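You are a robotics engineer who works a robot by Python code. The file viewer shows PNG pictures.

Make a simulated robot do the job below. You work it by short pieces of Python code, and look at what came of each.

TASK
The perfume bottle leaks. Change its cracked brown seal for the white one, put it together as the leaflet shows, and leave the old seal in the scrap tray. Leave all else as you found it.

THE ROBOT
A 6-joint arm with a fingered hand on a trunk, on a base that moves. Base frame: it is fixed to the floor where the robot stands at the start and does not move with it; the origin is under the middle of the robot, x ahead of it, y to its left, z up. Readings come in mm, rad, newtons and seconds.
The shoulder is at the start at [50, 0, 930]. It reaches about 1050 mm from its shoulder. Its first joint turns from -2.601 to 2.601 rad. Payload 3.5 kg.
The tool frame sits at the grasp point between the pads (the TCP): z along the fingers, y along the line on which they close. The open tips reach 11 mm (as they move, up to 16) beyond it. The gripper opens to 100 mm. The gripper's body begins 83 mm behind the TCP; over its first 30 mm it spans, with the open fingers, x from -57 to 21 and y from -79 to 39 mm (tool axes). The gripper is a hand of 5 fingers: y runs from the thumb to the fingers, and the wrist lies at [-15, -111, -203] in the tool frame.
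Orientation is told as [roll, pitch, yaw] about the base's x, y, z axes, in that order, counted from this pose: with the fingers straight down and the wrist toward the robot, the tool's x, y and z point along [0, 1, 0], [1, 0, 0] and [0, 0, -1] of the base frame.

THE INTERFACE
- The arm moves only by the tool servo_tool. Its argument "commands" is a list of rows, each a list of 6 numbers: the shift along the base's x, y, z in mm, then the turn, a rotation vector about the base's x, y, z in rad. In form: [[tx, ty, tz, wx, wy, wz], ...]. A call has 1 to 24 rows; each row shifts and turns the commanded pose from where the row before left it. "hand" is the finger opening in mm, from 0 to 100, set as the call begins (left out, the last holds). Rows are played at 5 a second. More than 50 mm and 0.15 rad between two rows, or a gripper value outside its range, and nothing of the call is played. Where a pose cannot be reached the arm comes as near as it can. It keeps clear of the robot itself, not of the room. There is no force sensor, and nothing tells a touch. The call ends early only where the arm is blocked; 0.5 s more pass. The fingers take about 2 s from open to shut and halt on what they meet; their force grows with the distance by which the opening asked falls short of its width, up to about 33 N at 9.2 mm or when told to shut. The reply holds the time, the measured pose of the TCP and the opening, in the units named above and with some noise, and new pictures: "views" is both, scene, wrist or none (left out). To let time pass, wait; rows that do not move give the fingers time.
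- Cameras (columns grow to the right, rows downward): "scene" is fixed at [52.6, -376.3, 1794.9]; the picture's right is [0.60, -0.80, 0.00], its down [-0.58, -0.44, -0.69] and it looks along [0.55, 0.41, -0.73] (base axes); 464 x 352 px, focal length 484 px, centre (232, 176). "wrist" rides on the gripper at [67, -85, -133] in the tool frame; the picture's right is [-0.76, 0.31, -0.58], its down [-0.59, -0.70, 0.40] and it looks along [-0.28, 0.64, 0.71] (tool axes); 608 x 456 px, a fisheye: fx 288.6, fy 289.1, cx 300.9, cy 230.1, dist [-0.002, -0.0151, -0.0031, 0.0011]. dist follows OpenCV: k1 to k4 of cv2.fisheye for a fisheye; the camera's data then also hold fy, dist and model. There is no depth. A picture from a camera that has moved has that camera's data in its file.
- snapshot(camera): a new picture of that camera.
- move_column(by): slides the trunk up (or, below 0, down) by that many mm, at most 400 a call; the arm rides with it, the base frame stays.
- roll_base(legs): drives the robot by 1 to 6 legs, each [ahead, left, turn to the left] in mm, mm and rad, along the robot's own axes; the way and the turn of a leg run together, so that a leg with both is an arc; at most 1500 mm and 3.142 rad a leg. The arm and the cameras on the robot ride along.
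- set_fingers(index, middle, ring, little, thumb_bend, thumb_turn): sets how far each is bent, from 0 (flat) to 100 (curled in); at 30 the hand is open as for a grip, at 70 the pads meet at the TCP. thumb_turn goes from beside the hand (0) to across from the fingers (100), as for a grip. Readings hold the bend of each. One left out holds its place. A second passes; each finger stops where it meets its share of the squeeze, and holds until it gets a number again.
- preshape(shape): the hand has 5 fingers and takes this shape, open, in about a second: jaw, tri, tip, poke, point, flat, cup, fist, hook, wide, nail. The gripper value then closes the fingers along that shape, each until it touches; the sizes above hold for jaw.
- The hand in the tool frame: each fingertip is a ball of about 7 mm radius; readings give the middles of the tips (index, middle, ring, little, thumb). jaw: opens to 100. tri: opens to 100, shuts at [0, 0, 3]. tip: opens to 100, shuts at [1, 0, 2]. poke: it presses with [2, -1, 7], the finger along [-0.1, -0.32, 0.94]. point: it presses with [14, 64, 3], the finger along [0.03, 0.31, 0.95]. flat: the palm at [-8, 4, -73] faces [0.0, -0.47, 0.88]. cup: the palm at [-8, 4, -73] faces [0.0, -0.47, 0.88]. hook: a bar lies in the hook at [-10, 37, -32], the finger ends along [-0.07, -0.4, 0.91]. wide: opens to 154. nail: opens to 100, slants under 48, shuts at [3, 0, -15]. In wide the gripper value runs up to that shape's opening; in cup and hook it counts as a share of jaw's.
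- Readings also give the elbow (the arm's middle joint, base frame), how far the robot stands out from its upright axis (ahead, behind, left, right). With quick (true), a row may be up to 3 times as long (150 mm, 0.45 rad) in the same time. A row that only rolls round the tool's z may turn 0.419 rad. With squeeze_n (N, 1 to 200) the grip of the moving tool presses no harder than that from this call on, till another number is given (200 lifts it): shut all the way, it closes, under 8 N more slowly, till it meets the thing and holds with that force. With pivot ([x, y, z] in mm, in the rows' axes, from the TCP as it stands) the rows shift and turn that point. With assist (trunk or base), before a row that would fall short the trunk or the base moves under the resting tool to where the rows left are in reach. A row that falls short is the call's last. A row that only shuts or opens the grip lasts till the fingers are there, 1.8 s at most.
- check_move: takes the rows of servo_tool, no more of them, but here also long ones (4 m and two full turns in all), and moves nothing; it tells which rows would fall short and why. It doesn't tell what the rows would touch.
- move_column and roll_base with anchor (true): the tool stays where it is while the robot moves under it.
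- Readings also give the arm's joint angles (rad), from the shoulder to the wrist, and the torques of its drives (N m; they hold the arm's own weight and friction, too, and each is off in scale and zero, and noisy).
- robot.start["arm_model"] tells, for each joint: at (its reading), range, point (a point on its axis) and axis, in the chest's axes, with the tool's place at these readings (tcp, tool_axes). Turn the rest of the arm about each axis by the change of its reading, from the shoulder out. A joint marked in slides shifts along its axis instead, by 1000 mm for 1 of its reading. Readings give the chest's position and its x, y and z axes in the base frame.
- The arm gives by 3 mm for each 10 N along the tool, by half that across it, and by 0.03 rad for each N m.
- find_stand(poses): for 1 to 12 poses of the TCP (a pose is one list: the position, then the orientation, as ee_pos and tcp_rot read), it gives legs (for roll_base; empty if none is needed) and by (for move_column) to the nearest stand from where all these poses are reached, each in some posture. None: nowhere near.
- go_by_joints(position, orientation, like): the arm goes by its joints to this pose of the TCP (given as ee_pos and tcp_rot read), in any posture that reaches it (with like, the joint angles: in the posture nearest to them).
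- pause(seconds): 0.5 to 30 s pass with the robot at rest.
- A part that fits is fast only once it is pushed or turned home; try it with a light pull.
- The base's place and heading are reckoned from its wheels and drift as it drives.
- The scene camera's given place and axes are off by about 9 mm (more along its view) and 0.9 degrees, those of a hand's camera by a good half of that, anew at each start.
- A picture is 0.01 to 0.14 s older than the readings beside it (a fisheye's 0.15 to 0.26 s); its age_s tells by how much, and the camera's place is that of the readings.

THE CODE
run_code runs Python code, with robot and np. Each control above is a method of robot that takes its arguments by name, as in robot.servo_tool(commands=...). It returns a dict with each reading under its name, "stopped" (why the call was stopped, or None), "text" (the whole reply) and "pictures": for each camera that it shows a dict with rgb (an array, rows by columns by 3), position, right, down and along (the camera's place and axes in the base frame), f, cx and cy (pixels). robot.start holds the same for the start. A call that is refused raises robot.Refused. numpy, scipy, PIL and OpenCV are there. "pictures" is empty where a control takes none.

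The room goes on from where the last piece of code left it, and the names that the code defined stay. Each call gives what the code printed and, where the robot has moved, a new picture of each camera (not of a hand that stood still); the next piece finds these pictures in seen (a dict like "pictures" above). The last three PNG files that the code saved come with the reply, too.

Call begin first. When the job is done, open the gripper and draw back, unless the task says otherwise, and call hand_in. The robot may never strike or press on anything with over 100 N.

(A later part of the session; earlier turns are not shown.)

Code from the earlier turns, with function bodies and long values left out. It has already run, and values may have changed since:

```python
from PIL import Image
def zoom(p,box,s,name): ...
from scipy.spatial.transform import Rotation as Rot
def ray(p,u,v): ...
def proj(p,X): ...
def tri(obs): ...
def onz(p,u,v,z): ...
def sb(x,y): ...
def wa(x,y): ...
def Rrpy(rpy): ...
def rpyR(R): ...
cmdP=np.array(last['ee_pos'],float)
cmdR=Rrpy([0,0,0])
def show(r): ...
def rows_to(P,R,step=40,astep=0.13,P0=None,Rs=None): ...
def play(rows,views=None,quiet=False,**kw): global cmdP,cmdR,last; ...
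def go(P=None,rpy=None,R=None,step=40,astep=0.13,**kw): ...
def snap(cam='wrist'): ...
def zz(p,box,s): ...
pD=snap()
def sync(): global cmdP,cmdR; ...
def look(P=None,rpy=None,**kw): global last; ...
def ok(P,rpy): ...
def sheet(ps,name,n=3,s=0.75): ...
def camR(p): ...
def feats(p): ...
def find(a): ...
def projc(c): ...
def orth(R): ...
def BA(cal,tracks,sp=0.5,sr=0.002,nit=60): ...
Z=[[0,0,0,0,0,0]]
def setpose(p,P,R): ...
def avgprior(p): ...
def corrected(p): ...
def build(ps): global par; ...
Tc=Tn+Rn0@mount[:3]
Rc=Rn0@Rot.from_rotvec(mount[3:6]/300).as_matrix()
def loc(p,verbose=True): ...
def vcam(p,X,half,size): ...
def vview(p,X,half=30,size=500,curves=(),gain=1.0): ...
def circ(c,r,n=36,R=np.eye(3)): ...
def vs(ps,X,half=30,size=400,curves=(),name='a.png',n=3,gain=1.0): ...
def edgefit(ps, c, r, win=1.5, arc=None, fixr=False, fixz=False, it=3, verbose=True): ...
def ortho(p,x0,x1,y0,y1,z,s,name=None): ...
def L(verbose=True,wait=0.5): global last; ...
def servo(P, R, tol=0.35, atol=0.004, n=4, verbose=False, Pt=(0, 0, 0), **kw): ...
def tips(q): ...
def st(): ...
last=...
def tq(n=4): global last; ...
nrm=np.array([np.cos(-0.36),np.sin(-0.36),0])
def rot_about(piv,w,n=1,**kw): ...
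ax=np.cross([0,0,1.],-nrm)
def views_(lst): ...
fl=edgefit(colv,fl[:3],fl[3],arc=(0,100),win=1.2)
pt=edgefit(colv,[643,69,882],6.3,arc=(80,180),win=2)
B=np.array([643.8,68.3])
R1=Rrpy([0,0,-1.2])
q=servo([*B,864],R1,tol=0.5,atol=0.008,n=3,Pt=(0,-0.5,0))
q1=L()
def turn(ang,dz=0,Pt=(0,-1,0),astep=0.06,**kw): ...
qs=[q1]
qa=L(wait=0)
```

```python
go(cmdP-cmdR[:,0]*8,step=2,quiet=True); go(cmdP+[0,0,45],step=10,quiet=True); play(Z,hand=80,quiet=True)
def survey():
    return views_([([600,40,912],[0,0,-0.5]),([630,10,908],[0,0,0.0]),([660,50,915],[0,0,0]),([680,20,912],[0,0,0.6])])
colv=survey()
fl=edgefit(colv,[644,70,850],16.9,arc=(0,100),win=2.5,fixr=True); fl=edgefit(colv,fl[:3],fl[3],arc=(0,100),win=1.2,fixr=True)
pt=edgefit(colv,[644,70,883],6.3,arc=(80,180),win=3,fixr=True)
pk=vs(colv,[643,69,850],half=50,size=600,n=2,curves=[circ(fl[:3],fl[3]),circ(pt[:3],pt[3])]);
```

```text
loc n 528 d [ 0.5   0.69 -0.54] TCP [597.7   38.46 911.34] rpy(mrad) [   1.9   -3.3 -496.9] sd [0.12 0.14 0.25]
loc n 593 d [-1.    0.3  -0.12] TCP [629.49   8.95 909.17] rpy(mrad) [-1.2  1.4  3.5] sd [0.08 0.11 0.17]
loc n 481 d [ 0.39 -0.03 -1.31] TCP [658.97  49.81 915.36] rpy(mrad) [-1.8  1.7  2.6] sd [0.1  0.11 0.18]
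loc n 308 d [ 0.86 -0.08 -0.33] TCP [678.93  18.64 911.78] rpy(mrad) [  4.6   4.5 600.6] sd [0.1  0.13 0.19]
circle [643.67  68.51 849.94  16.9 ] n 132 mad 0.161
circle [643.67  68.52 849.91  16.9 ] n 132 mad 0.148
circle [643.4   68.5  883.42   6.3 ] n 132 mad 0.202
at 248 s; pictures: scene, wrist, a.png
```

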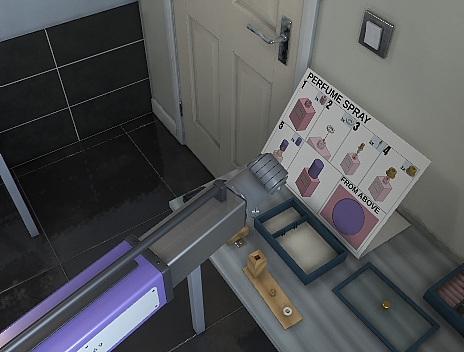

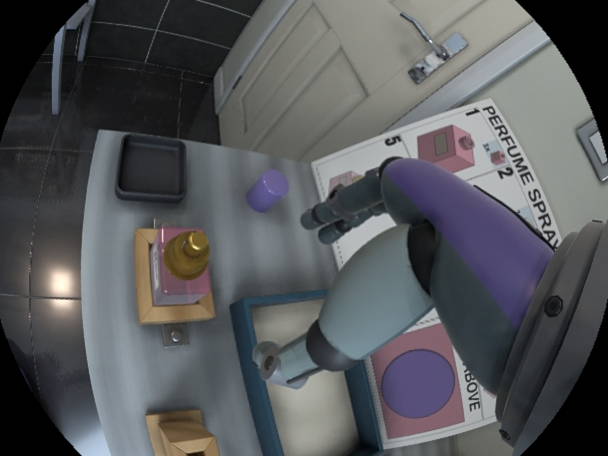

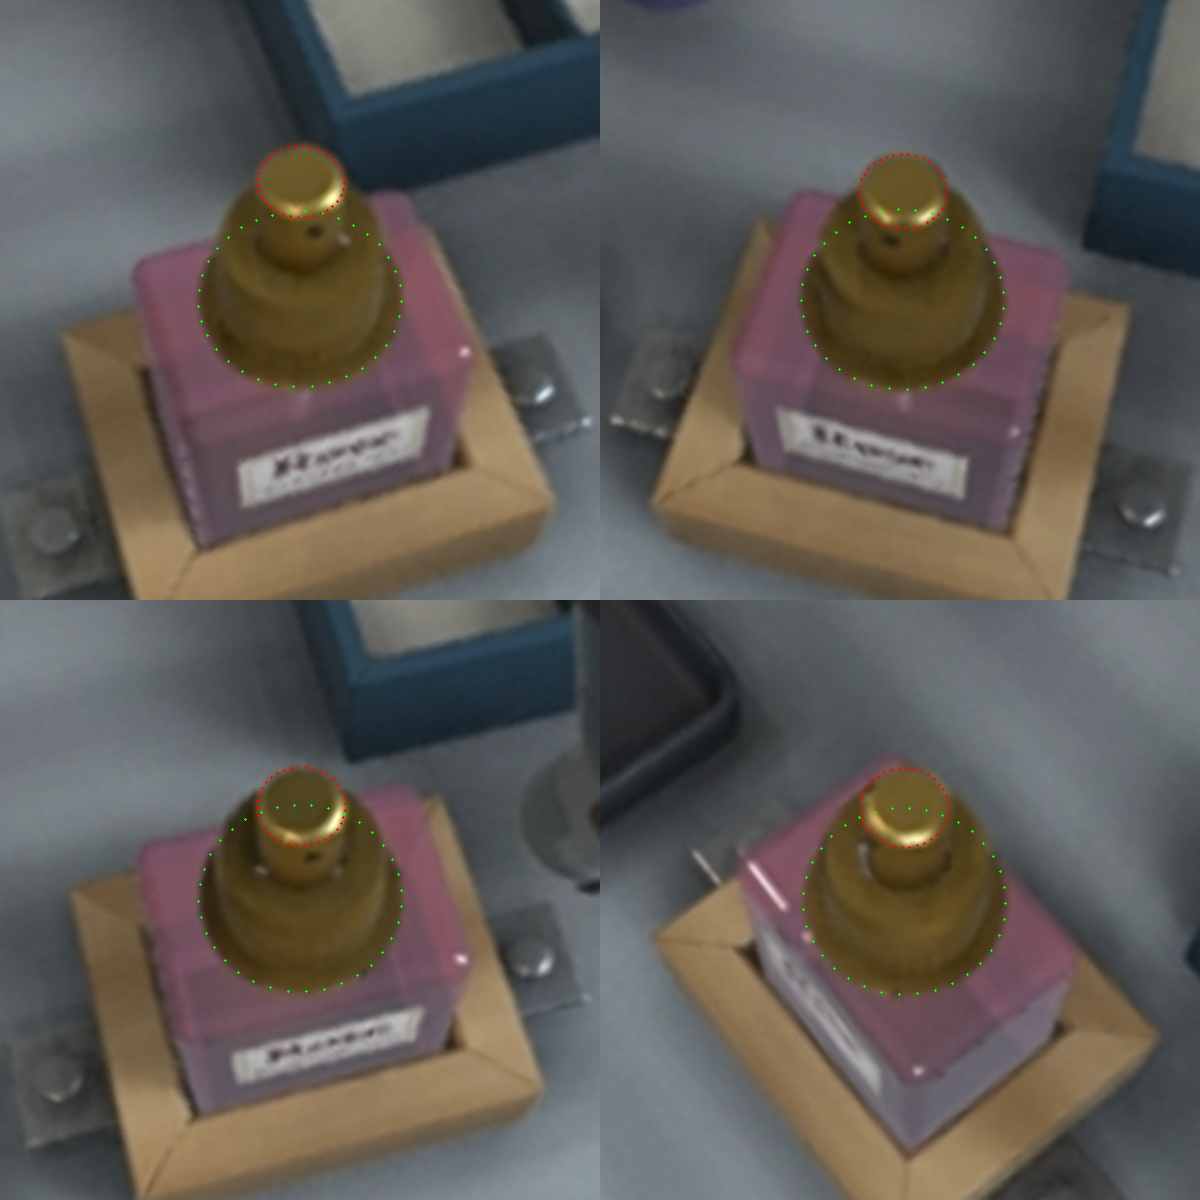

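```python
AM=robot.start['arm_model']
def jac(r):
    qv=np.array(r['joint angles'])-np.array(AM['at']); Rr=np.eye(3); t=np.zeros(3); cols=[]
    for i in range(7):
        a=Rr@np.array(AM['axis'][i]); p=Rr@np.array(AM['point'][i])+t
        cols.append((a,p,AM['slides'][i]))
        if i==2: continue
        if AM['slides'][i]: t=t+a*qv[i]*1000
        else:
            Q=Rot.from_rotvec(a/np.linalg.norm(a)*qv[i]).as_matrix(); Rr=Q@Rr; t=Q@(t-p)+p
    X=Rr@np.array(AM['tcp'])+t
    J=np.array([np.r_[a,0,0,0] if s else np.r_[np.cross(a,(X-p)/1000),a] for a,p,s in cols])
    return J[[0,1,3,4,5,6]]
SIG=np.array([0.3,0.4,0.5,0.05,0.05,0.025])
def wrench(dt,r=None):
    # force and moment the hand puts on the thing (base axes); tilting moments are held small by a prior
    J=jac(r or last); dt=np.array(dt)[[0,1,3,4,5,6]]
    A=np.r_[J/SIG[:,None],np.c_[np.zeros((2,3)),np.eye(2)/0.08,np.zeros(2)]]
    return np.linalg.lstsq(A,np.r_[dt/SIG,0,0],rcond=None)[0]
B=np.array([643.6,68.5])
go([*B,915],[0,0,-1.1],hand=56,quiet=True); go([*B,865],step=10,quiet=True)
base=[]
for i in range(27):
    turn(0.1,astep=0.05,Pt=(0,0,0),quiet=True); t=np.array(last['joint torques']); t=(t+2*tq(2))/3
    base.append(np.r_[rpyR(cmdR)[2],t])
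base=np.array(base)
bc=[np.polyfit(base[:,0],base[:,1+k],5) for k in range(7)]
def tbase(y): return np.array([np.polyval(c,y) for c in bc])
print(base[::3]); print(np.std([b[1:]-tbase(b[0]) for b in base],0)); show(last)
print(jac(last))
```

```text
[[-1.    0.31 17.24 -0.54 -3.13 -0.72  0.15  0.04]
 [-0.7   0.57 16.63 -0.32 -3.13 -0.58  0.37  0.03]
 [-0.4   0.49 16.71 -0.13 -3.1  -0.37  0.56  0.  ]
 [-0.1   0.5  16.02 -0.21 -3.5  -0.15  0.7  -0.01]
 [ 0.2   0.42 16.25 -0.26 -3.53  0.13  0.72 -0.02]
 [ 0.5   0.44 16.72 -0.2  -3.13  0.39  0.55 -0.01]
 [ 0.8   0.18 17.36 -0.07 -3.25  0.54  0.37 -0.01]
 [ 1.1   0.48 17.99 -0.06 -3.06  0.64  0.13 -0.02]
 [ 1.4   0.28 18.32 -0.28 -2.89  0.73 -0.03 -0.04]]
[0.15 0.16 0.11 0.12 0.02 0.02 0.02]
t 301.1 pos [642.9, 68.3, 865.9] rot [-0.002, 0.003, 1.599] gap 56.3 stop None
[[ 0.07 -0.69 -0.    0.    0.   -1.  ]
 [ 0.26 -0.02  0.69 -0.06 -1.   -0.  ]
 [ 0.99 -0.06 -0.08  0.    0.    0.  ]
 [ 0.02  0.2   0.11  0.99 -0.06 -0.08]
 [ 0.23 -0.01 -0.02 -0.1  -0.8  -0.6 ]
 [-0.03  0.01  0.01 -0.01  0.6  -0.8 ]]
at 301 s; pictures: scene, wrist
```

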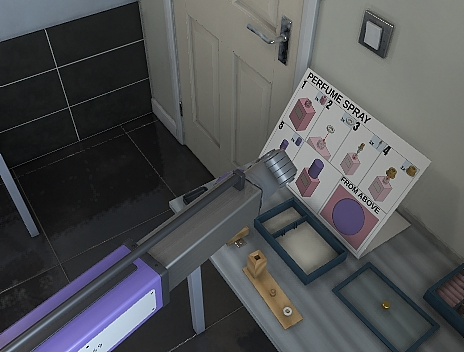

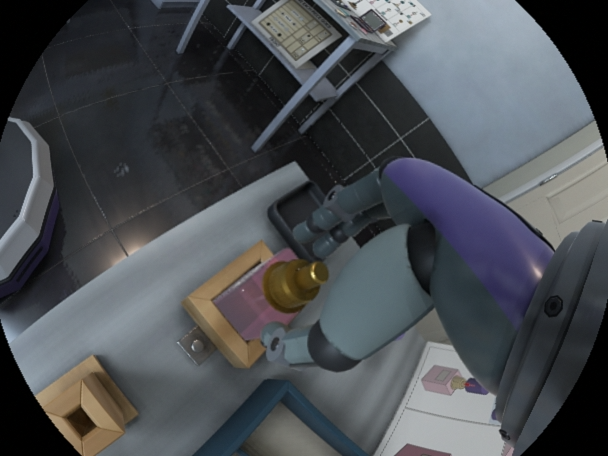

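```python
def ball(p,c,r=7,n=28):
    a=np.array(c)-p['position']; a/=np.linalg.norm(a); u=np.cross(a,[0,0,1.]); u/=np.linalg.norm(u); v=np.cross(a,u)
    return circ(c,r,n,np.array([u,v,a]).T)
ims=[]
for qq in [q,q1,qs[1]]:
    tp=tips(qq); ims.append(vview(qq,[643.8,68.3,865],38,600,[ball(qq,tp[0]),ball(qq,tp[1]),ball(qq,tp[4]),circ([643.8,68.3,868],13.3)],gain=1.7)['rgb'])
Image.fromarray(np.hstack(ims)).save('a.png')
s=snap('scene')
```

```text
at 301 s; pictures: a.png
```

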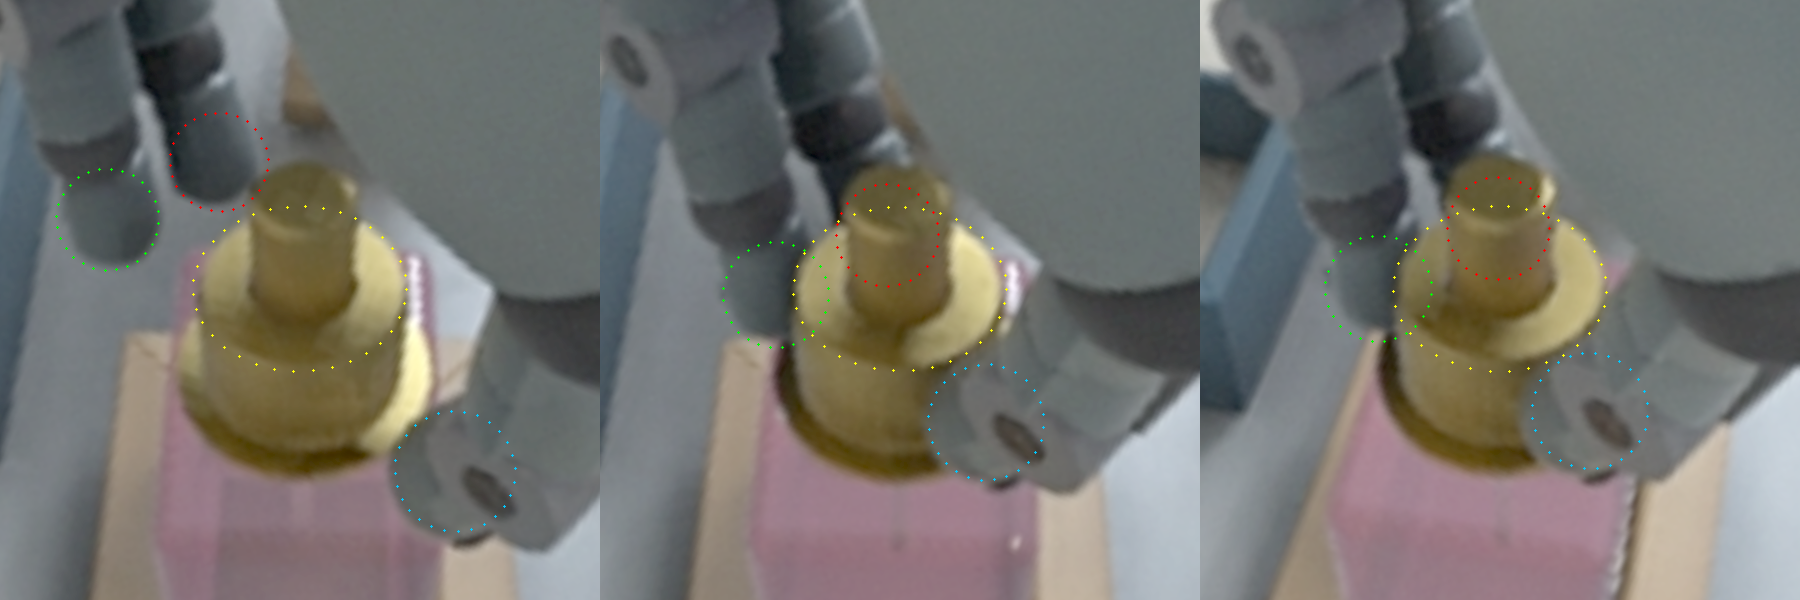

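```python
turn(-2.2,astep=0.12,Pt=(0,0,0),quiet=True)
R1=Rrpy([0,0,-0.6]); CP=(0,-1.2,0)
q=servo([*B,864],R1,tol=0.5,atol=0.008,n=3,Pt=CP)
def W(n=2):
    t=tq(n) if n else np.array(last['joint torques']); return wrench(t-tbase(rpyR(cmdR)[2]))
print(W())
play(Z,hand=30,quiet=True,squeeze_n=200); play(Z*2,hand=12,quiet=True); q1=L(); st(); print(W())
def hv(ps,name='a.png',half=32,size=450,n=4,Pt=(0,0,0),curves=(),gain=1.5):
    # views fixed to the hand
    Q=[setpose(p,Tc*[1,-1,-1],np.diag([1,-1,-1.])@Rc) for p in ps]
    return vs(Q,np.array(Pt)*[1,-1,-1],half,size,[c*[1,-1,-1] for c in curves],name,n,gain)
qs=[q,q1]
for i in range(4):
    turn(0.04,0,Pt=CP,astep=0.04,quiet=True); w=W(0); qs.append(snap()); print(i,w); st()
    if np.hypot(*w[:2])>5 or w[5]>0.5: break
hv(qs,n=3,size=500);
```

```text
servo it 3 err [ 0.7  -0.25  0.92] ang mrad [-1.85 -2.46 -0.16] TCP [643.89  68.07 863.07]
[ 0.12  0.29 -0.28 -0.04 -0.02 -0.01]
loc n 382 d [ 0.76  0.32 -0.56] TCP [644.03  68.   863.07] rpy(mrad) [  -0.2    2.  -600.1] sd [0.19 0.15 0.24]
  gap 16.4 tips [[9.5, 16.8, 4.0], [-8.9, 16.3, 4.2], [-0.2, -17.9, 2.7]] tq [0.6, 15.95, -0.22, -2.95, -0.6, 0.41, 0.01]
[-0.04 -1.27 -0.13  0.02 -0.02 -0.03]
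0 [ 1.16  0.66  0.21 -0.05  0.02 -0.06]
  gap 16.7 tips [[9.4, 16.0, 3.8], [-7.9, 15.5, 4.5], [1.1, -16.6, 2.8]] tq [-0.15, 17.02, -0.11, -1.71, -0.51, 0.69, 0.06]
1 [ 1.23  0.57 -0.    0.04  0.03  0.05]
  gap 17.1 tips [[9.4, 16.0, 3.8], [-7.9, 15.5, 4.5], [1.1, -16.6, 2.8]] tq [0.27, 17.08, -0.22, -1.71, -0.36, 0.77, 0.01]
2 [1.05 0.04 0.52 0.03 0.05 0.06]
  gap 17.1 tips [[9.4, 16.0, 3.8], [-7.4, 15.3, 3.1], [2.1, -17.4, 3.0]] tq [0.6, 17.37, -0.26, -1.94, -0.46, 0.74, -0.02]
3 [ 1.98  0.23 -0.08 -0.06 -0.01  0.04]
  gap 16.9 tips [[9.4, 16.0, 3.8], [-8.8, 15.3, 2.5], [2.1, -17.4, 3.0]] tq [0.07, 16.78, -0.35, -1.25, -0.55, 0.95, -0.01]
at 317 s; pictures: scene, wrist, a.png
```

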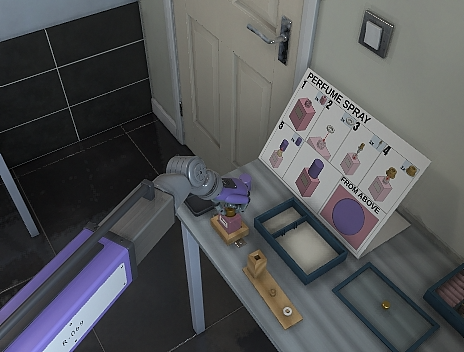

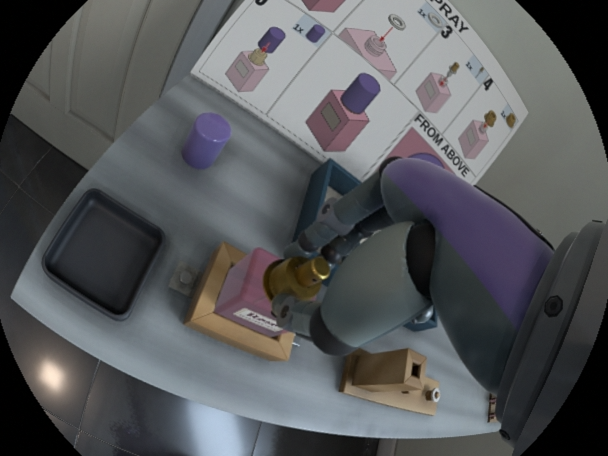

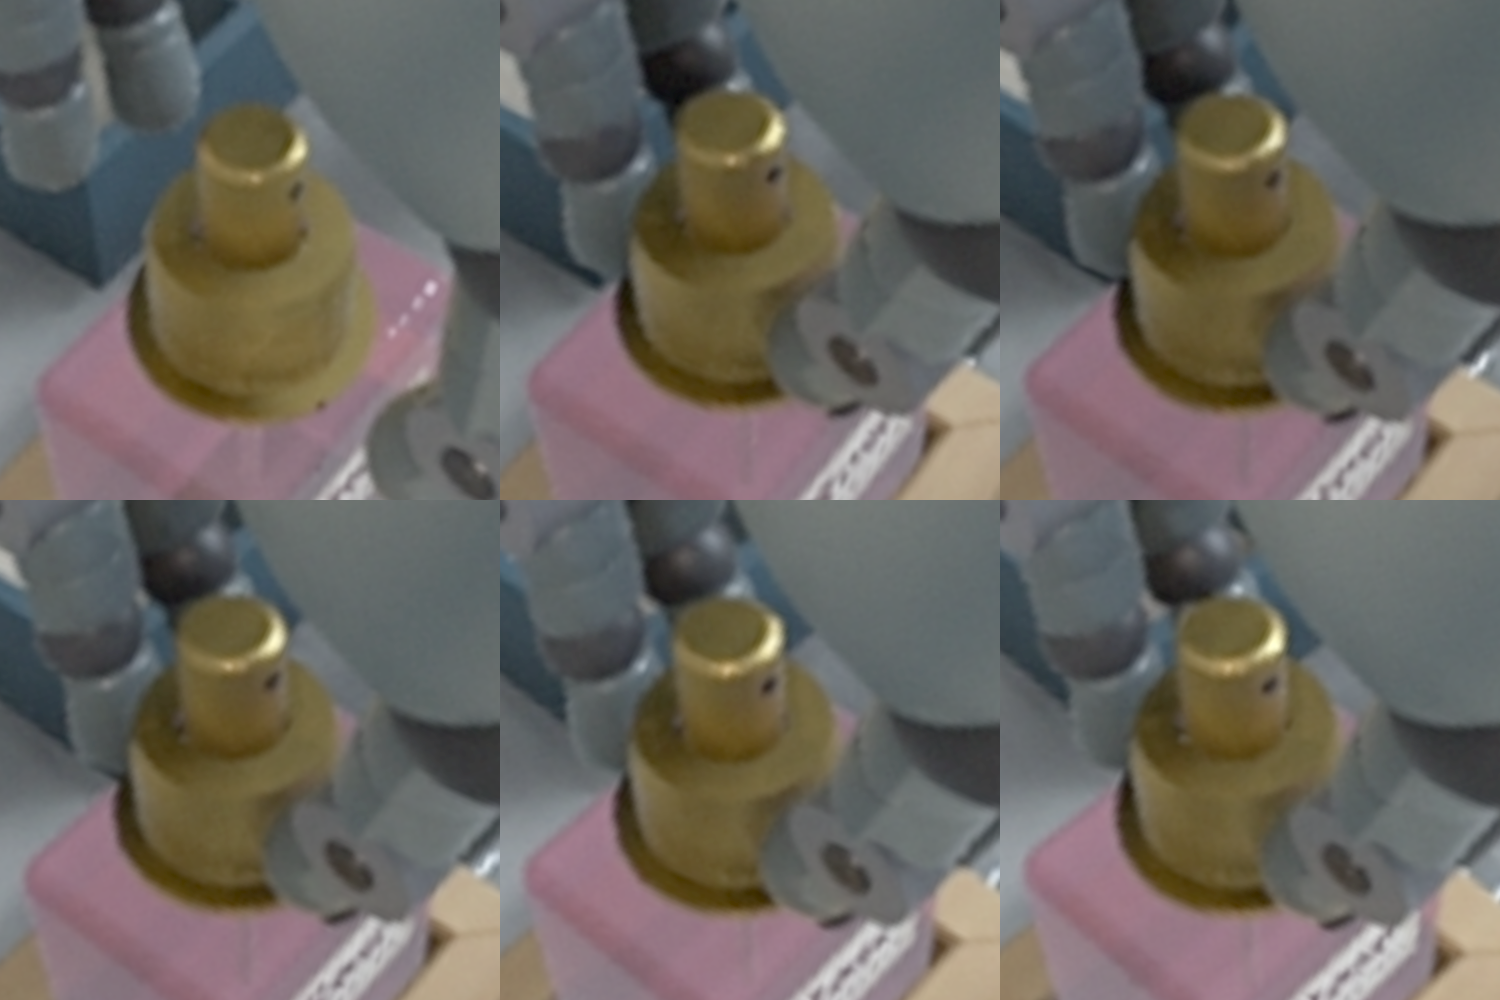

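```python
qs=[qs[-1]]
for i in range(5):
    turn(0.04,0,Pt=CP,astep=0.04,quiet=True); w=W(1); qs.append(snap()); print(i,w); st()
    if np.hypot(*w[:2])>4 or w[5]>0.5 or last['finger_gap']<14.5: break
hv(qs,n=3,size=500,half=40);
```

```text
0 [ 2.23 -1.06  0.71 -0.07 -0.01  0.06]
  gap 17.4 tips [[9.8, 16.1, 3.6], [-9.1, 14.7, 2.7], [2.1, -17.4, 3.0]] tq [0.92, 17.32, -0.31, -1.27, -0.82, 0.99, -0.05]
1 [ 1.16 -0.14  2.81 -0.02  0.02  0.25]
  gap 17.3 tips [[9.8, 16.1, 3.6], [-9.1, 14.7, 2.7], [2.1, -17.4, 3.0]] tq [0.24, 18.65, -0.18, -2.3, -0.61, 1.13, -0.17]
2 [-1.87  2.57 -0.97 -0.01  0.02  0.  ]
  gap 15.2 tips [[9.0, 13.2, 3.3], [-9.1, 7.1, 0.6], [-11.1, -4.1, -3.0]] tq [-1.5, 15.36, -0.26, -4.51, 0.23, 0.31, 0.01]
3 [-3.93  9.93 -4.62 -0.04  0.01  0.06]
  gap 8.3 tips [[8.7, 12.1, 2.9], [-9.5, 11.8, 4.0], [-6.1, -4.3, -0.2]] tq [-6.94, 12.45, -0.03, -5.28, 1.75, 0.04, 0.09]
at 322 s; pictures: scene, wrist, a.png
```

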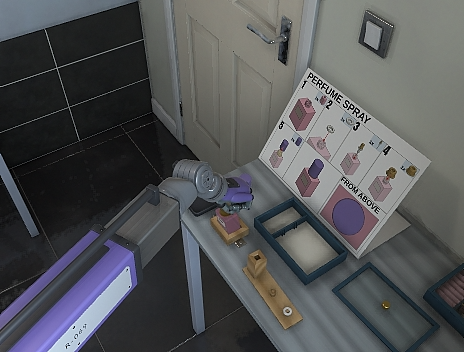

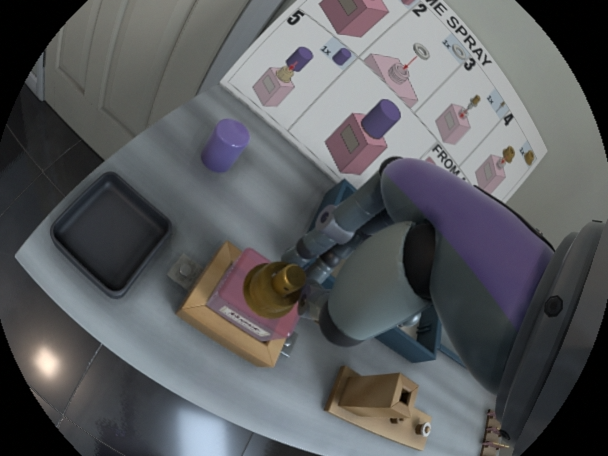

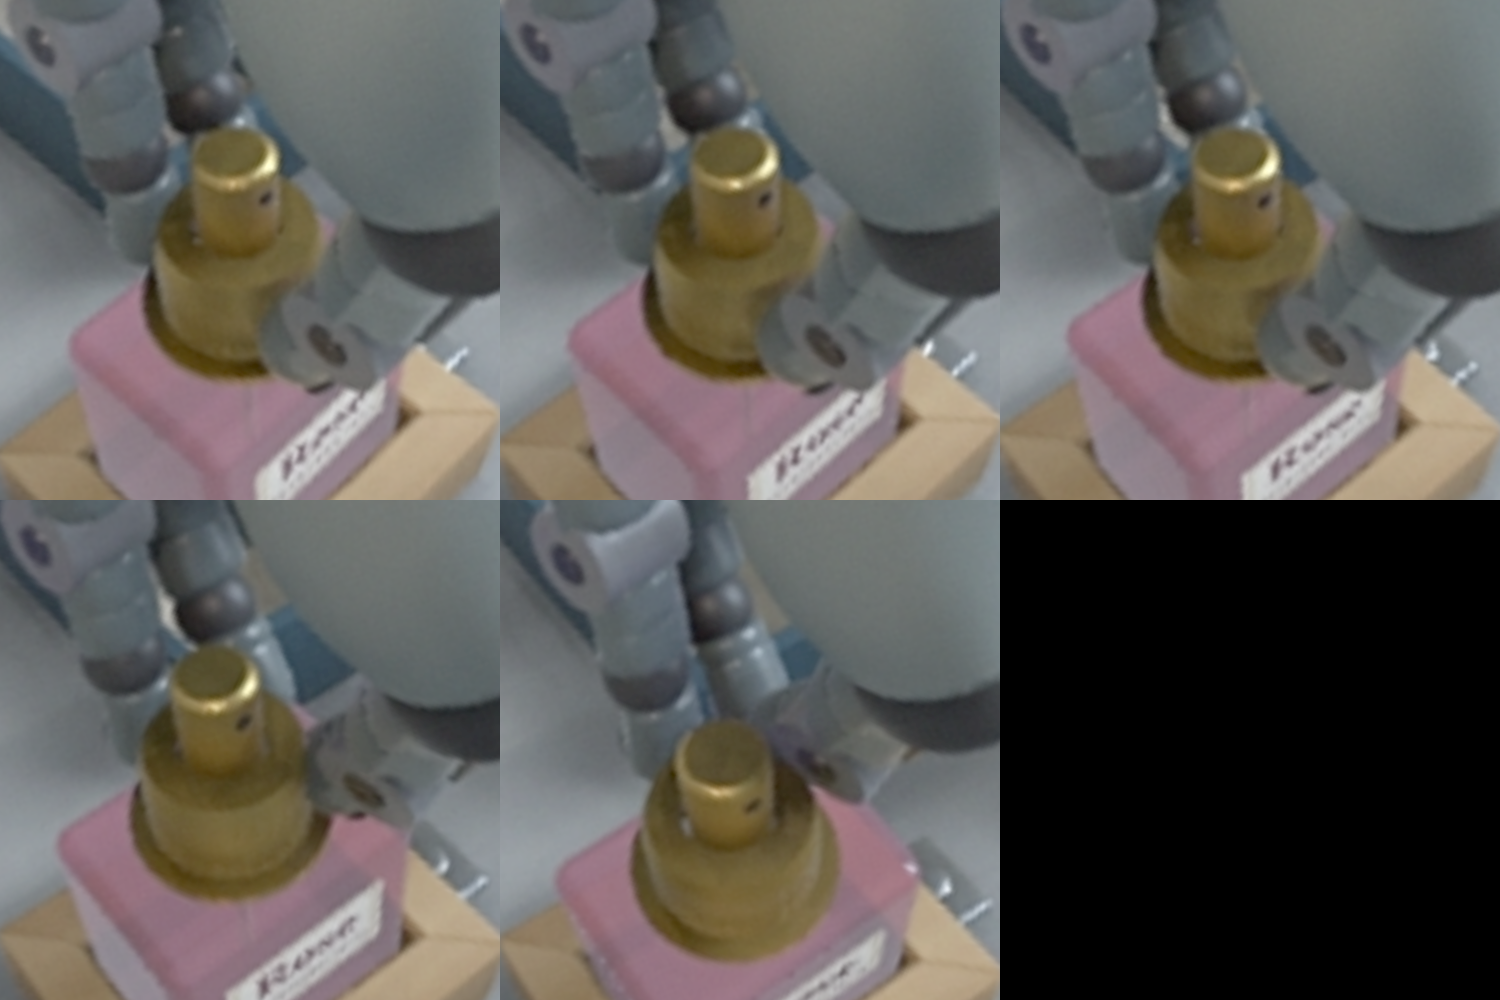

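```python
go(cmdP-cmdR[:,0]*28+[0,0,3],step=1.5); print(W(2)); st()
go(cmdP+[0,0,45],step=10,quiet=True); play(Z,hand=80,quiet=True)
def fitcol(colv,z=850):
    fl=edgefit(colv,[*B,z],16.9,arc=(0,100),win=2.5,fixr=True,verbose=False); fl=edgefit(colv,fl[:3],fl[3],arc=(0,100),win=1.2,fixr=True)
    pt=edgefit(colv,[*fl[:2],883],6.3,arc=(80,180),win=2.5,fixr=True)
    return fl,pt
colv=survey(); fl,pt=fitcol(colv)
pk=vs(colv,[643,69,850],half=50,size=600,n=2,curves=[circ(fl[:3],fl[3]),circ(pt[:3],pt[3])]);
```

```text
t 326.1 pos [636.7, 40.6, 867.6] rot [0.006, -0.001, -0.28] gap 12.8 stop None
[ 0.17  0.35 -0.54 -0.03 -0.01 -0.01]
  gap 12.8 tips [[7.7, 12.7, 2.2], [-8.9, 13.2, 4.1], [-0.7, -14.6, 2.5]] tq [0.25, 16.07, -0.29, -3.1, -0.29, 0.6, 0.02]
loc n 561 d [-1.   -0.59 -0.18] TCP [598.63  39.95 914.07] rpy(mrad) [   2.1    0.1 -499. ] sd [0.13 0.13 0.23]
loc n 542 d [-0.19  0.61 -0.37] TCP [628.56   9.78 909.42] rpy(mrad) [-2.4 -0.6 -4.2] sd [0.08 0.12 0.18]
loc n 496 d [-0.1  -0.54 -0.12] TCP [658.87  49.42 915.65] rpy(mrad) [-2.4 -0.3 -4.2] sd [0.1  0.11 0.18]
loc n 304 d [-0.33 -0.78 -0.5 ] TCP [678.72  19.51 912.55] rpy(mrad) [ -1.4   3.5 597.4] sd [0.1  0.14 0.18]
circle [643.46  69.17 850.52  16.9 ] n 132 mad 0.164
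circle [643.13  69.25 883.88   6.3 ] n 132 mad 0.173
at 337 s; pictures: scene, wrist, a.png
```

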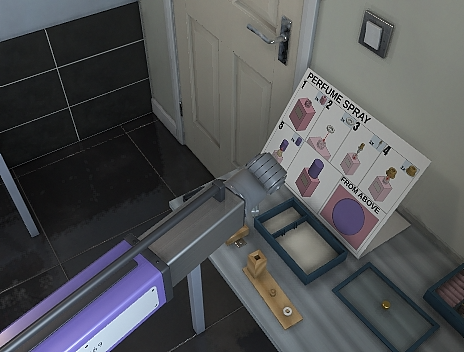

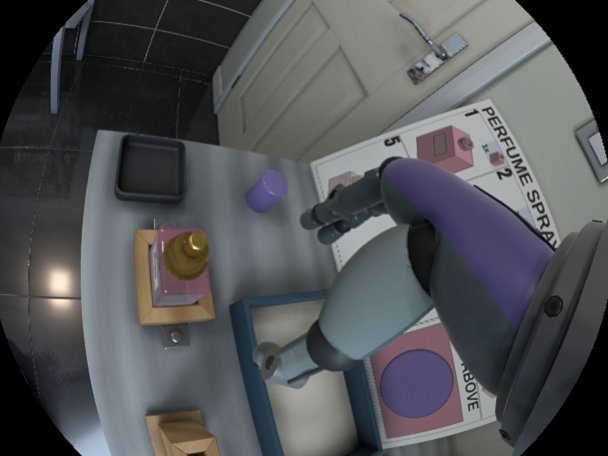

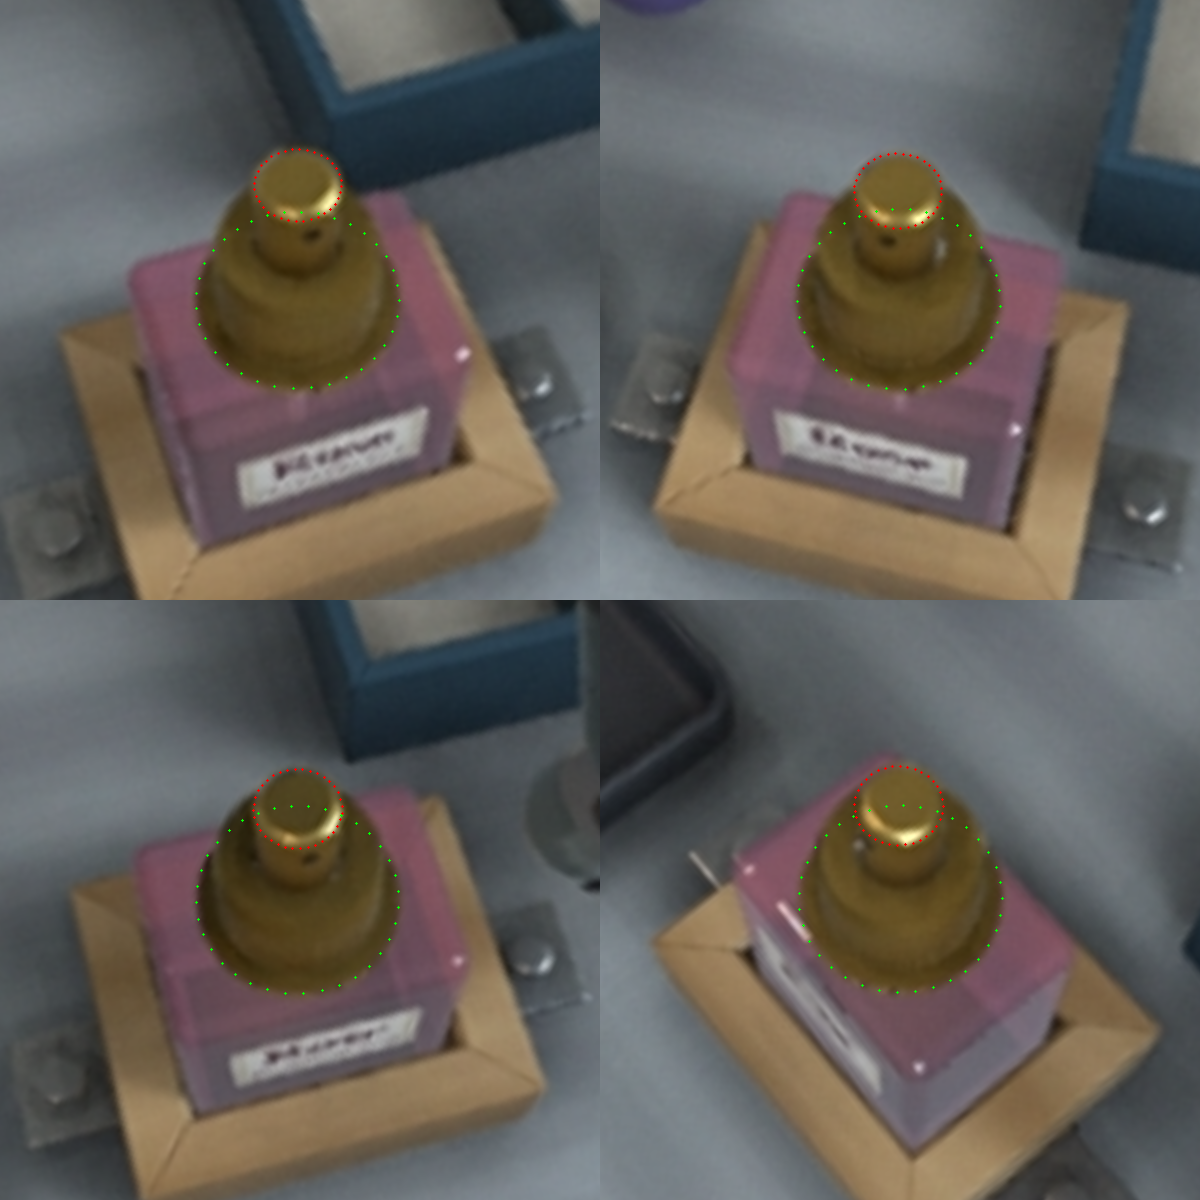

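```python
go([680,-60,1000],[0,0,0],quiet=True)
go([740,-240,1000],[0,0,-0.5],quiet=True)
go([765,-262,970],[0,0,-0.5],step=15); q=L()
uv=proj(q,[880,-180,960]); print(uv)
X4=tri([(loc(pD,False),229,170),(q,*uv)])
vs([q],[880,-180,960],half=85,size=1000,gain=1.2);
```

```text
t 340.7 pos [763.9, -260.9, 972.5] rot [0.003, 0.006, -0.499] gap 79.9 stop None
loc n 160 d [ 0.25 -0.49  0.17] TCP [ 765.08 -261.85  971.76] rpy(mrad) [   3.9    5.8 -499.4] sd [0.24 0.28 0.17]
[181.55 111.23]
at 341 s; pictures: scene, wrist, a.png
```

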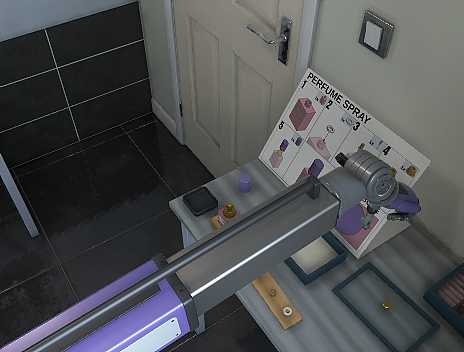

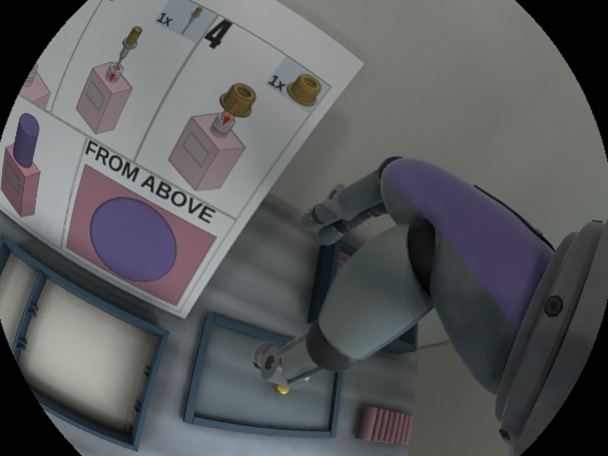

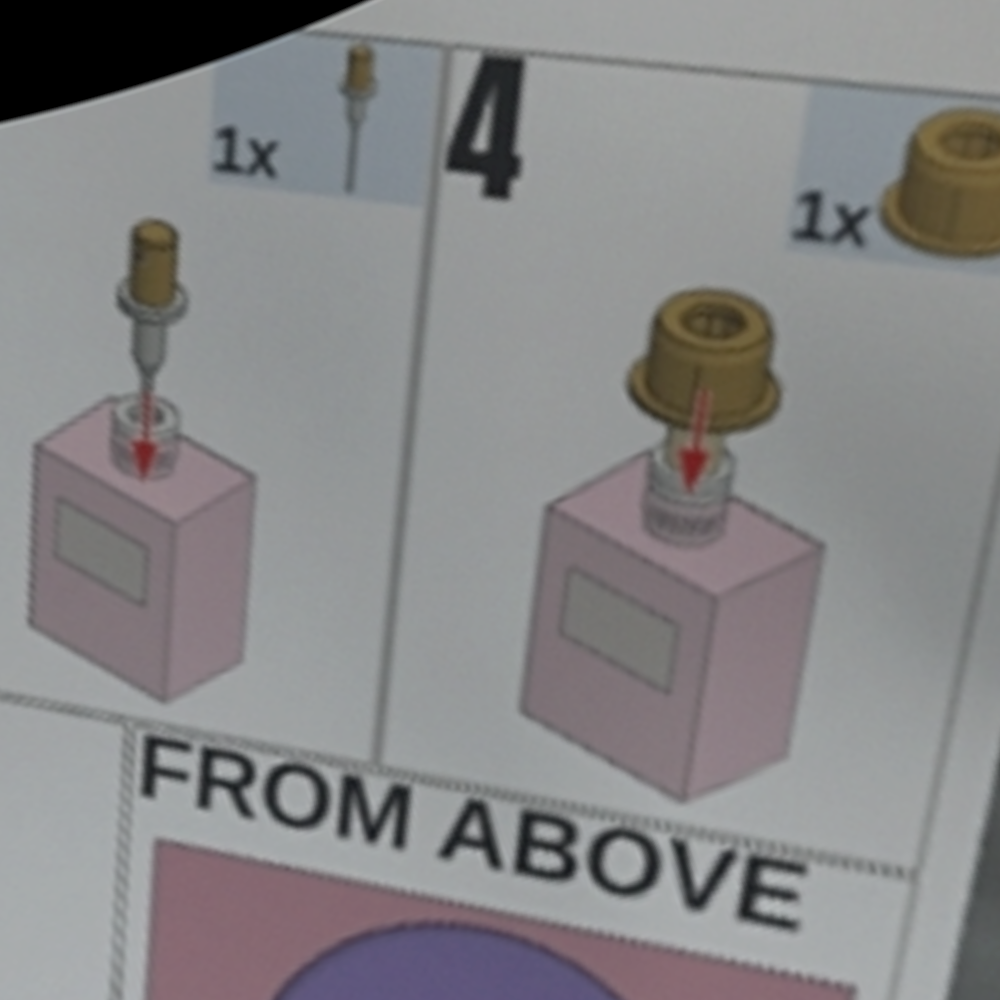

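```python
go([720,-200,1010],[0,0,-0.4],quiet=True); go([643,69,960],[0,0,-0.36],quiet=True,hand=50)
B=np.array([643.4,69.2]); R1=Rrpy([0,0,-0.36]); CP=(0,0,0)
go([*B,900],quiet=True); go([*B,866],step=8,quiet=True)
q=servo([*B,864],R1,tol=0.5,atol=0.008,n=3,Pt=CP)
play(Z,hand=30,quiet=True); play(Z*2,hand=0,squeeze_n=15,quiet=True); q1=L(); st(); print(W())
seatP,seatR=cmdP.copy(),cmdR.copy(); nst=0
for i in range(14):
    rot_about([*B,790],ax*0.012,quiet=True); w=W(2); nst+=1; print(i,w)
    if -w[:3]@nrm>4.5: break
q2=L(); st()
vs([q,q1,q2],[635,69,850],half=50,size=500);
```

```text
servo it 1 err [ 0.    0.27 -0.09] ang mrad [ 0.01  1.39 -5.49] TCP [643.4   68.93 864.09]
loc n 449 d [ 0.63 -0.68  0.02] TCP [643.41  69.27 863.93] rpy(mrad) [   0.2   -1.2 -356. ] sd [0.12 0.13 0.2 ]
  gap 19.6 tips [[7.7, 16.1, 4.0], [-8.8, 15.6, 3.0], [0.2, -17.3, 2.5]] tq [0.03, 17.01, -0.38, -3.53, -0.46, 0.69, -0.03]
[ 0.44  0.13  0.18 -0.03  0.02  0.05]
0 [-0.08 -0.09  1.36 -0.05  0.    0.02]
1 [ 0.55  0.13  1.07 -0.03  0.02  0.06]
2 [-0.34  0.05  1.6  -0.01  0.01 -0.03]
3 [-0.55  0.18 -0.36 -0.03 -0.01  0.08]
4 [-1.12  1.42  0.01 -0.03 -0.03  0.07]
5 [-1.46  0.72 -1.48 -0.   -0.03  0.06]
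6 [-1.13  0.38 -2.43 -0.05 -0.06  0.05]
7 [-1.66 -0.09 -2.79 -0.01 -0.07  0.05]
8 [-1.64  0.05 -2.8  -0.04 -0.08  0.15]
9 [-3.38  0.61 -4.46  0.02 -0.09  0.2 ]
10 [-4.45  0.63 -4.61 -0.05 -0.11  0.13]
11 [-3.83  2.75 -5.27 -0.05 -0.13  0.13]
loc n 465 d [ 0.14 -0.23  0.09] TCP [634.86  71.72 864.89] rpy(mrad) [  -0.1 -142.8 -359.2] sd [0.13 0.16 0.24]
  gap 17.7 tips [[9.6, 16.0, 4.5], [-9.5, 16.1, 4.0], [0.1, -16.9, 3.4]] tq [-2.32, 11.34, -0.63, -6.14, 0.35, -0.06, -0.09]
at 372 s; pictures: scene, wrist, a.png
```

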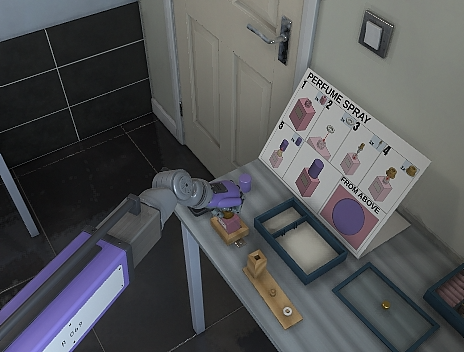

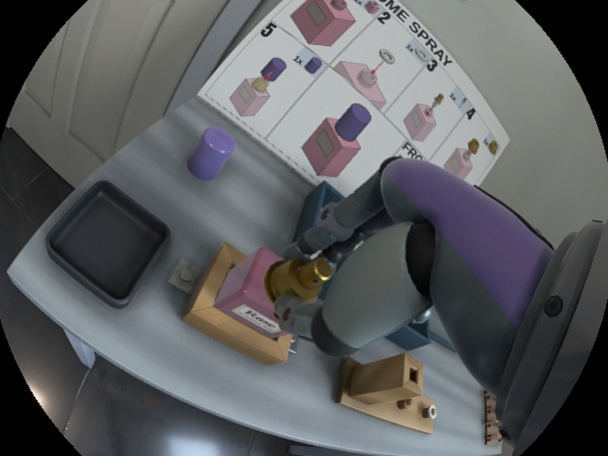

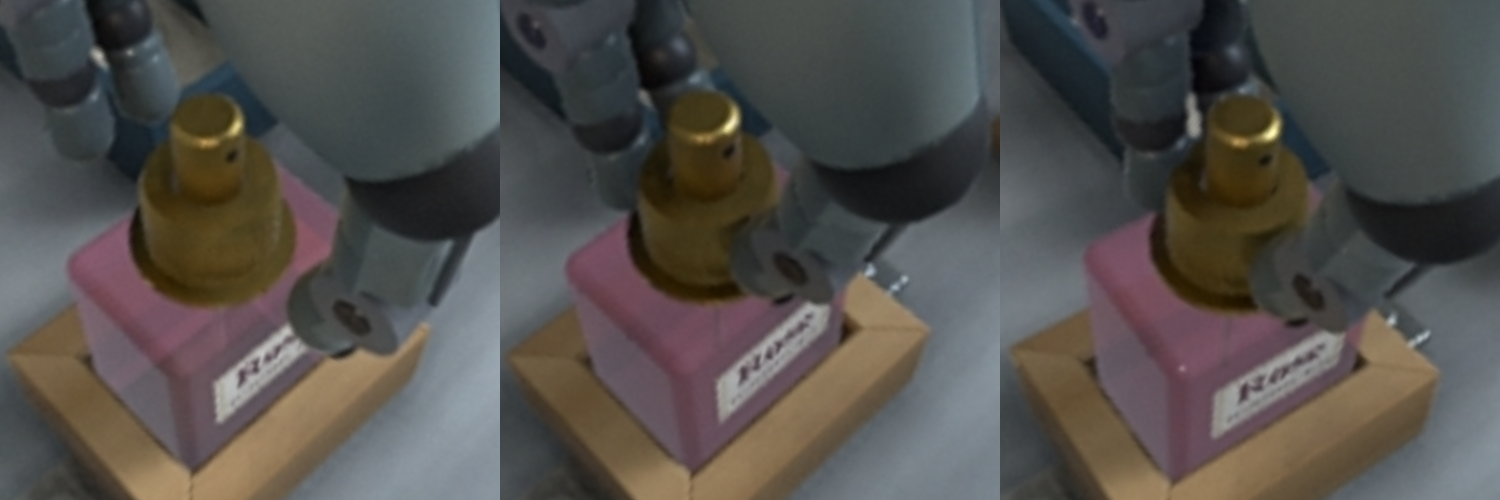

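```python
qs=[q2]; npl=0
for i in range(8):
    go(cmdP-cmdR[:,2]*1,quiet=True); w=W(2); npl+=1; print(i,w)
    if i%2: qs.append(L(wait=0))
    if w[2]>7: break
qs.append(L(wait=0)); st()
vs(qs,[635,69,850],half=45,size=500);
```

```text
0 [-4.57  4.07 -1.38 -0.08 -0.11  0.05]
1 [-5.06  3.77 -1.1  -0.03 -0.1   0.15]
loc n 473 d [ 0.14 -0.45  0.29] TCP [634.75  72.08 865.26] rpy(mrad) [  -0.8 -141.7 -358.7] sd [0.13 0.15 0.24]
2 [-3.78  2.37  0.97 -0.06 -0.12  0.06]
3 [-6.69  3.07  4.12 -0.07 -0.13  0.01]
loc n 472 d [ 0.78  0.26 -0.89] TCP [634.47  72.13 865.9 ] rpy(mrad) [  -1.1 -141.2 -358. ] sd [0.13 0.15 0.28]
4 [-5.8   3.29  6.12 -0.03 -0.14  0.06]
5 [-6.11  2.92  7.18 -0.06 -0.1  -0.01]
loc n 479 d [ 0.32  0.16 -0.45] TCP [634.14  72.5  867.05] rpy(mrad) [  -1.  -139.9 -357.4] sd [0.14 0.15 0.23]
loc n 491 d [ 0.33  0.2  -0.53] TCP [634.17  72.53 866.99] rpy(mrad) [  -1.  -140.1 -357.4] sd [0.14 0.15 0.24]
  gap 18.8 tips [[9.6, 15.7, 4.1], [-9.3, 15.6, 4.0], [0.4, -16.5, 2.8]] tq [-1.5, 19.1, -0.07, -10.71, -0.41, 0.64, -0.04]
at 380 s; pictures: scene, wrist, a.png
```

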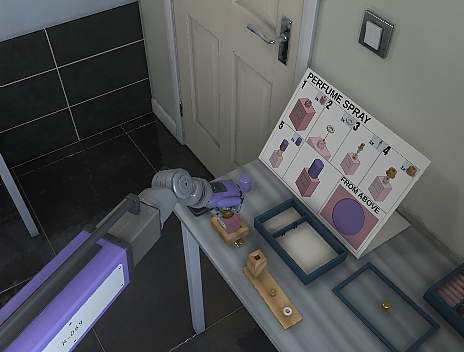

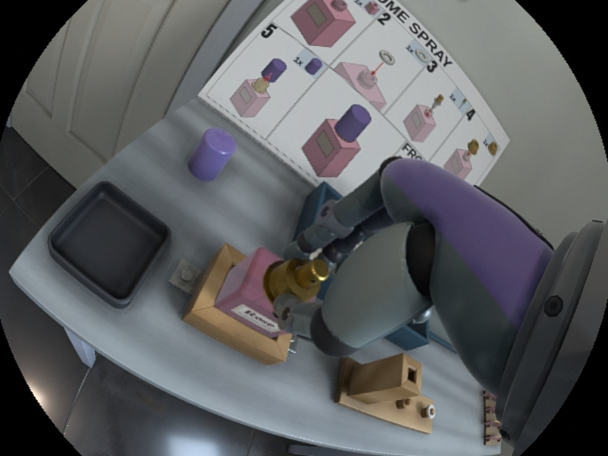

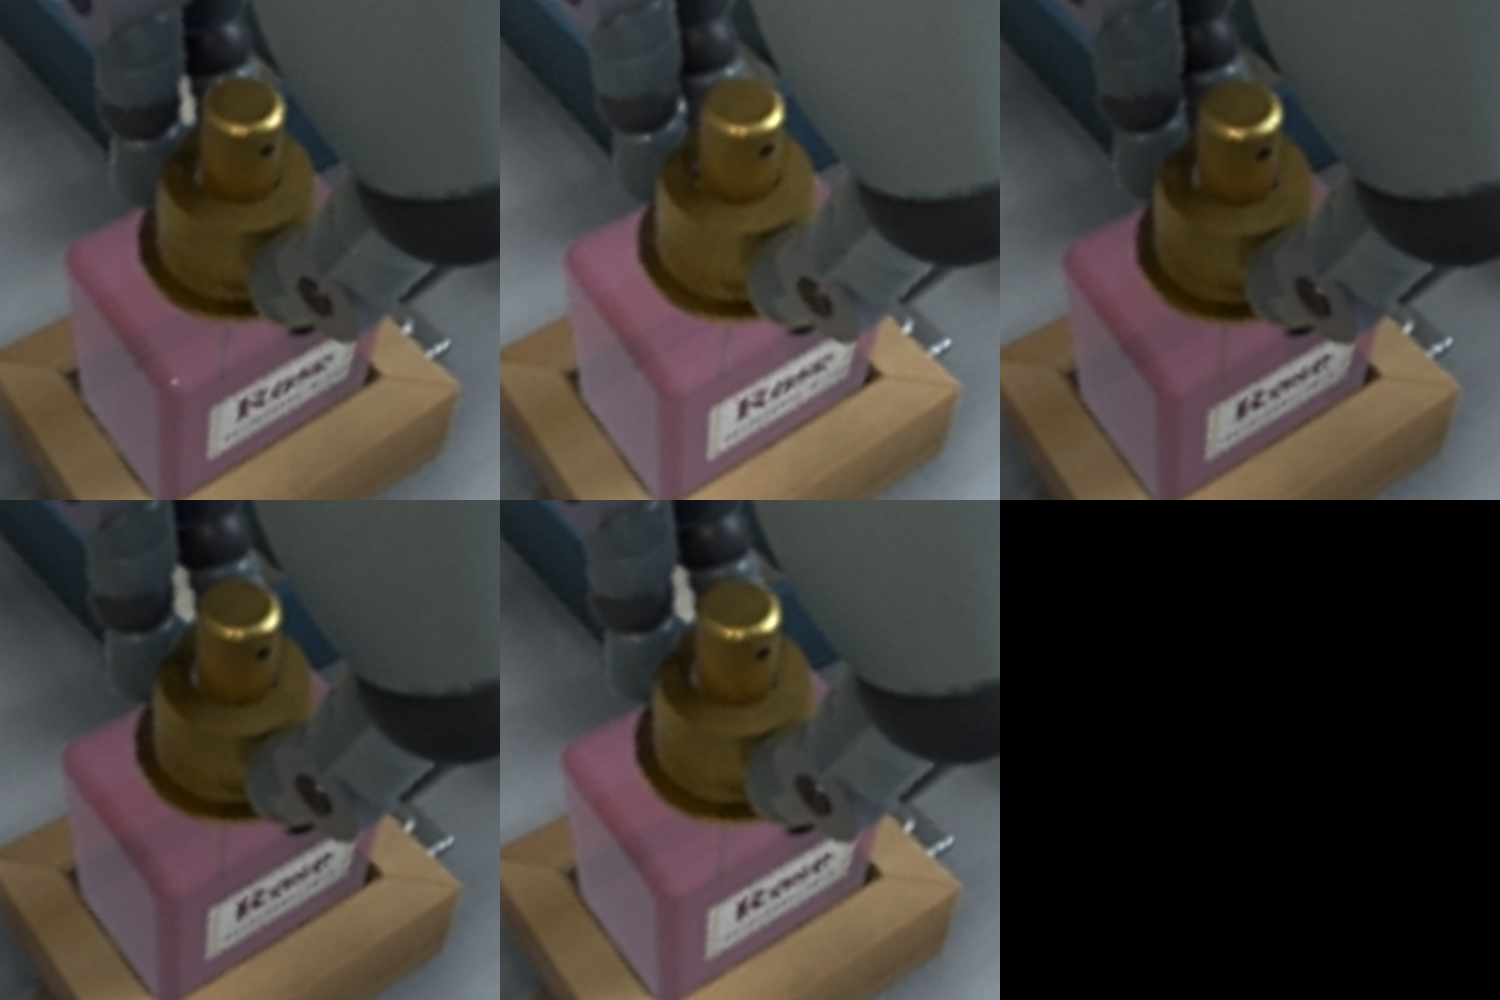

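```python
go(cmdP+cmdR[:,2]*5,step=1,quiet=True)
go(seatP,R=seatR,step=1,astep=0.012,quiet=True); print(W())
play(Z,hand=40,quiet=True); qa=L()
fl=edgefit([qa],[*B,850],16.9,arc=(0,100),win=2.5,fixr=True,fixz=True)
play(Z,hand=28,quiet=True); play(Z*3,hand=0,squeeze_n=200,quiet=True); q1=L(); st(); print(W())
hv([qa,q1],n=2,size=600,half=40);
```

```text
[ 0.37  0.14  1.61 -0.04  0.    0.02]
loc n 452 d [ 0.26  0.41 -0.52] TCP [644.12  69.65 864.85] rpy(mrad) [  -6.    -2.  -359.4] sd [0.12 0.13 0.24]
circle [643.32  69.69 850.    16.9 ] n 33 mad 0.132
loc n 455 d [ 0.15 -0.11  0.31] TCP [643.83  69.16 865.26] rpy(mrad) [  -5.9   -1.2 -359.7] sd [0.12 0.11 0.21]
  gap 14.4 tips [[8.0, 15.2, 3.3], [-10.8, 12.9, 3.8], [1.2, -18.4, 2.3]] tq [-0.28, 16.42, -0.4, -3.42, -0.32, 0.64, -0.06]
[ 0.04  0.44  0.43 -0.03  0.03 -0.  ]
at 392 s; pictures: scene, wrist, a.png
```

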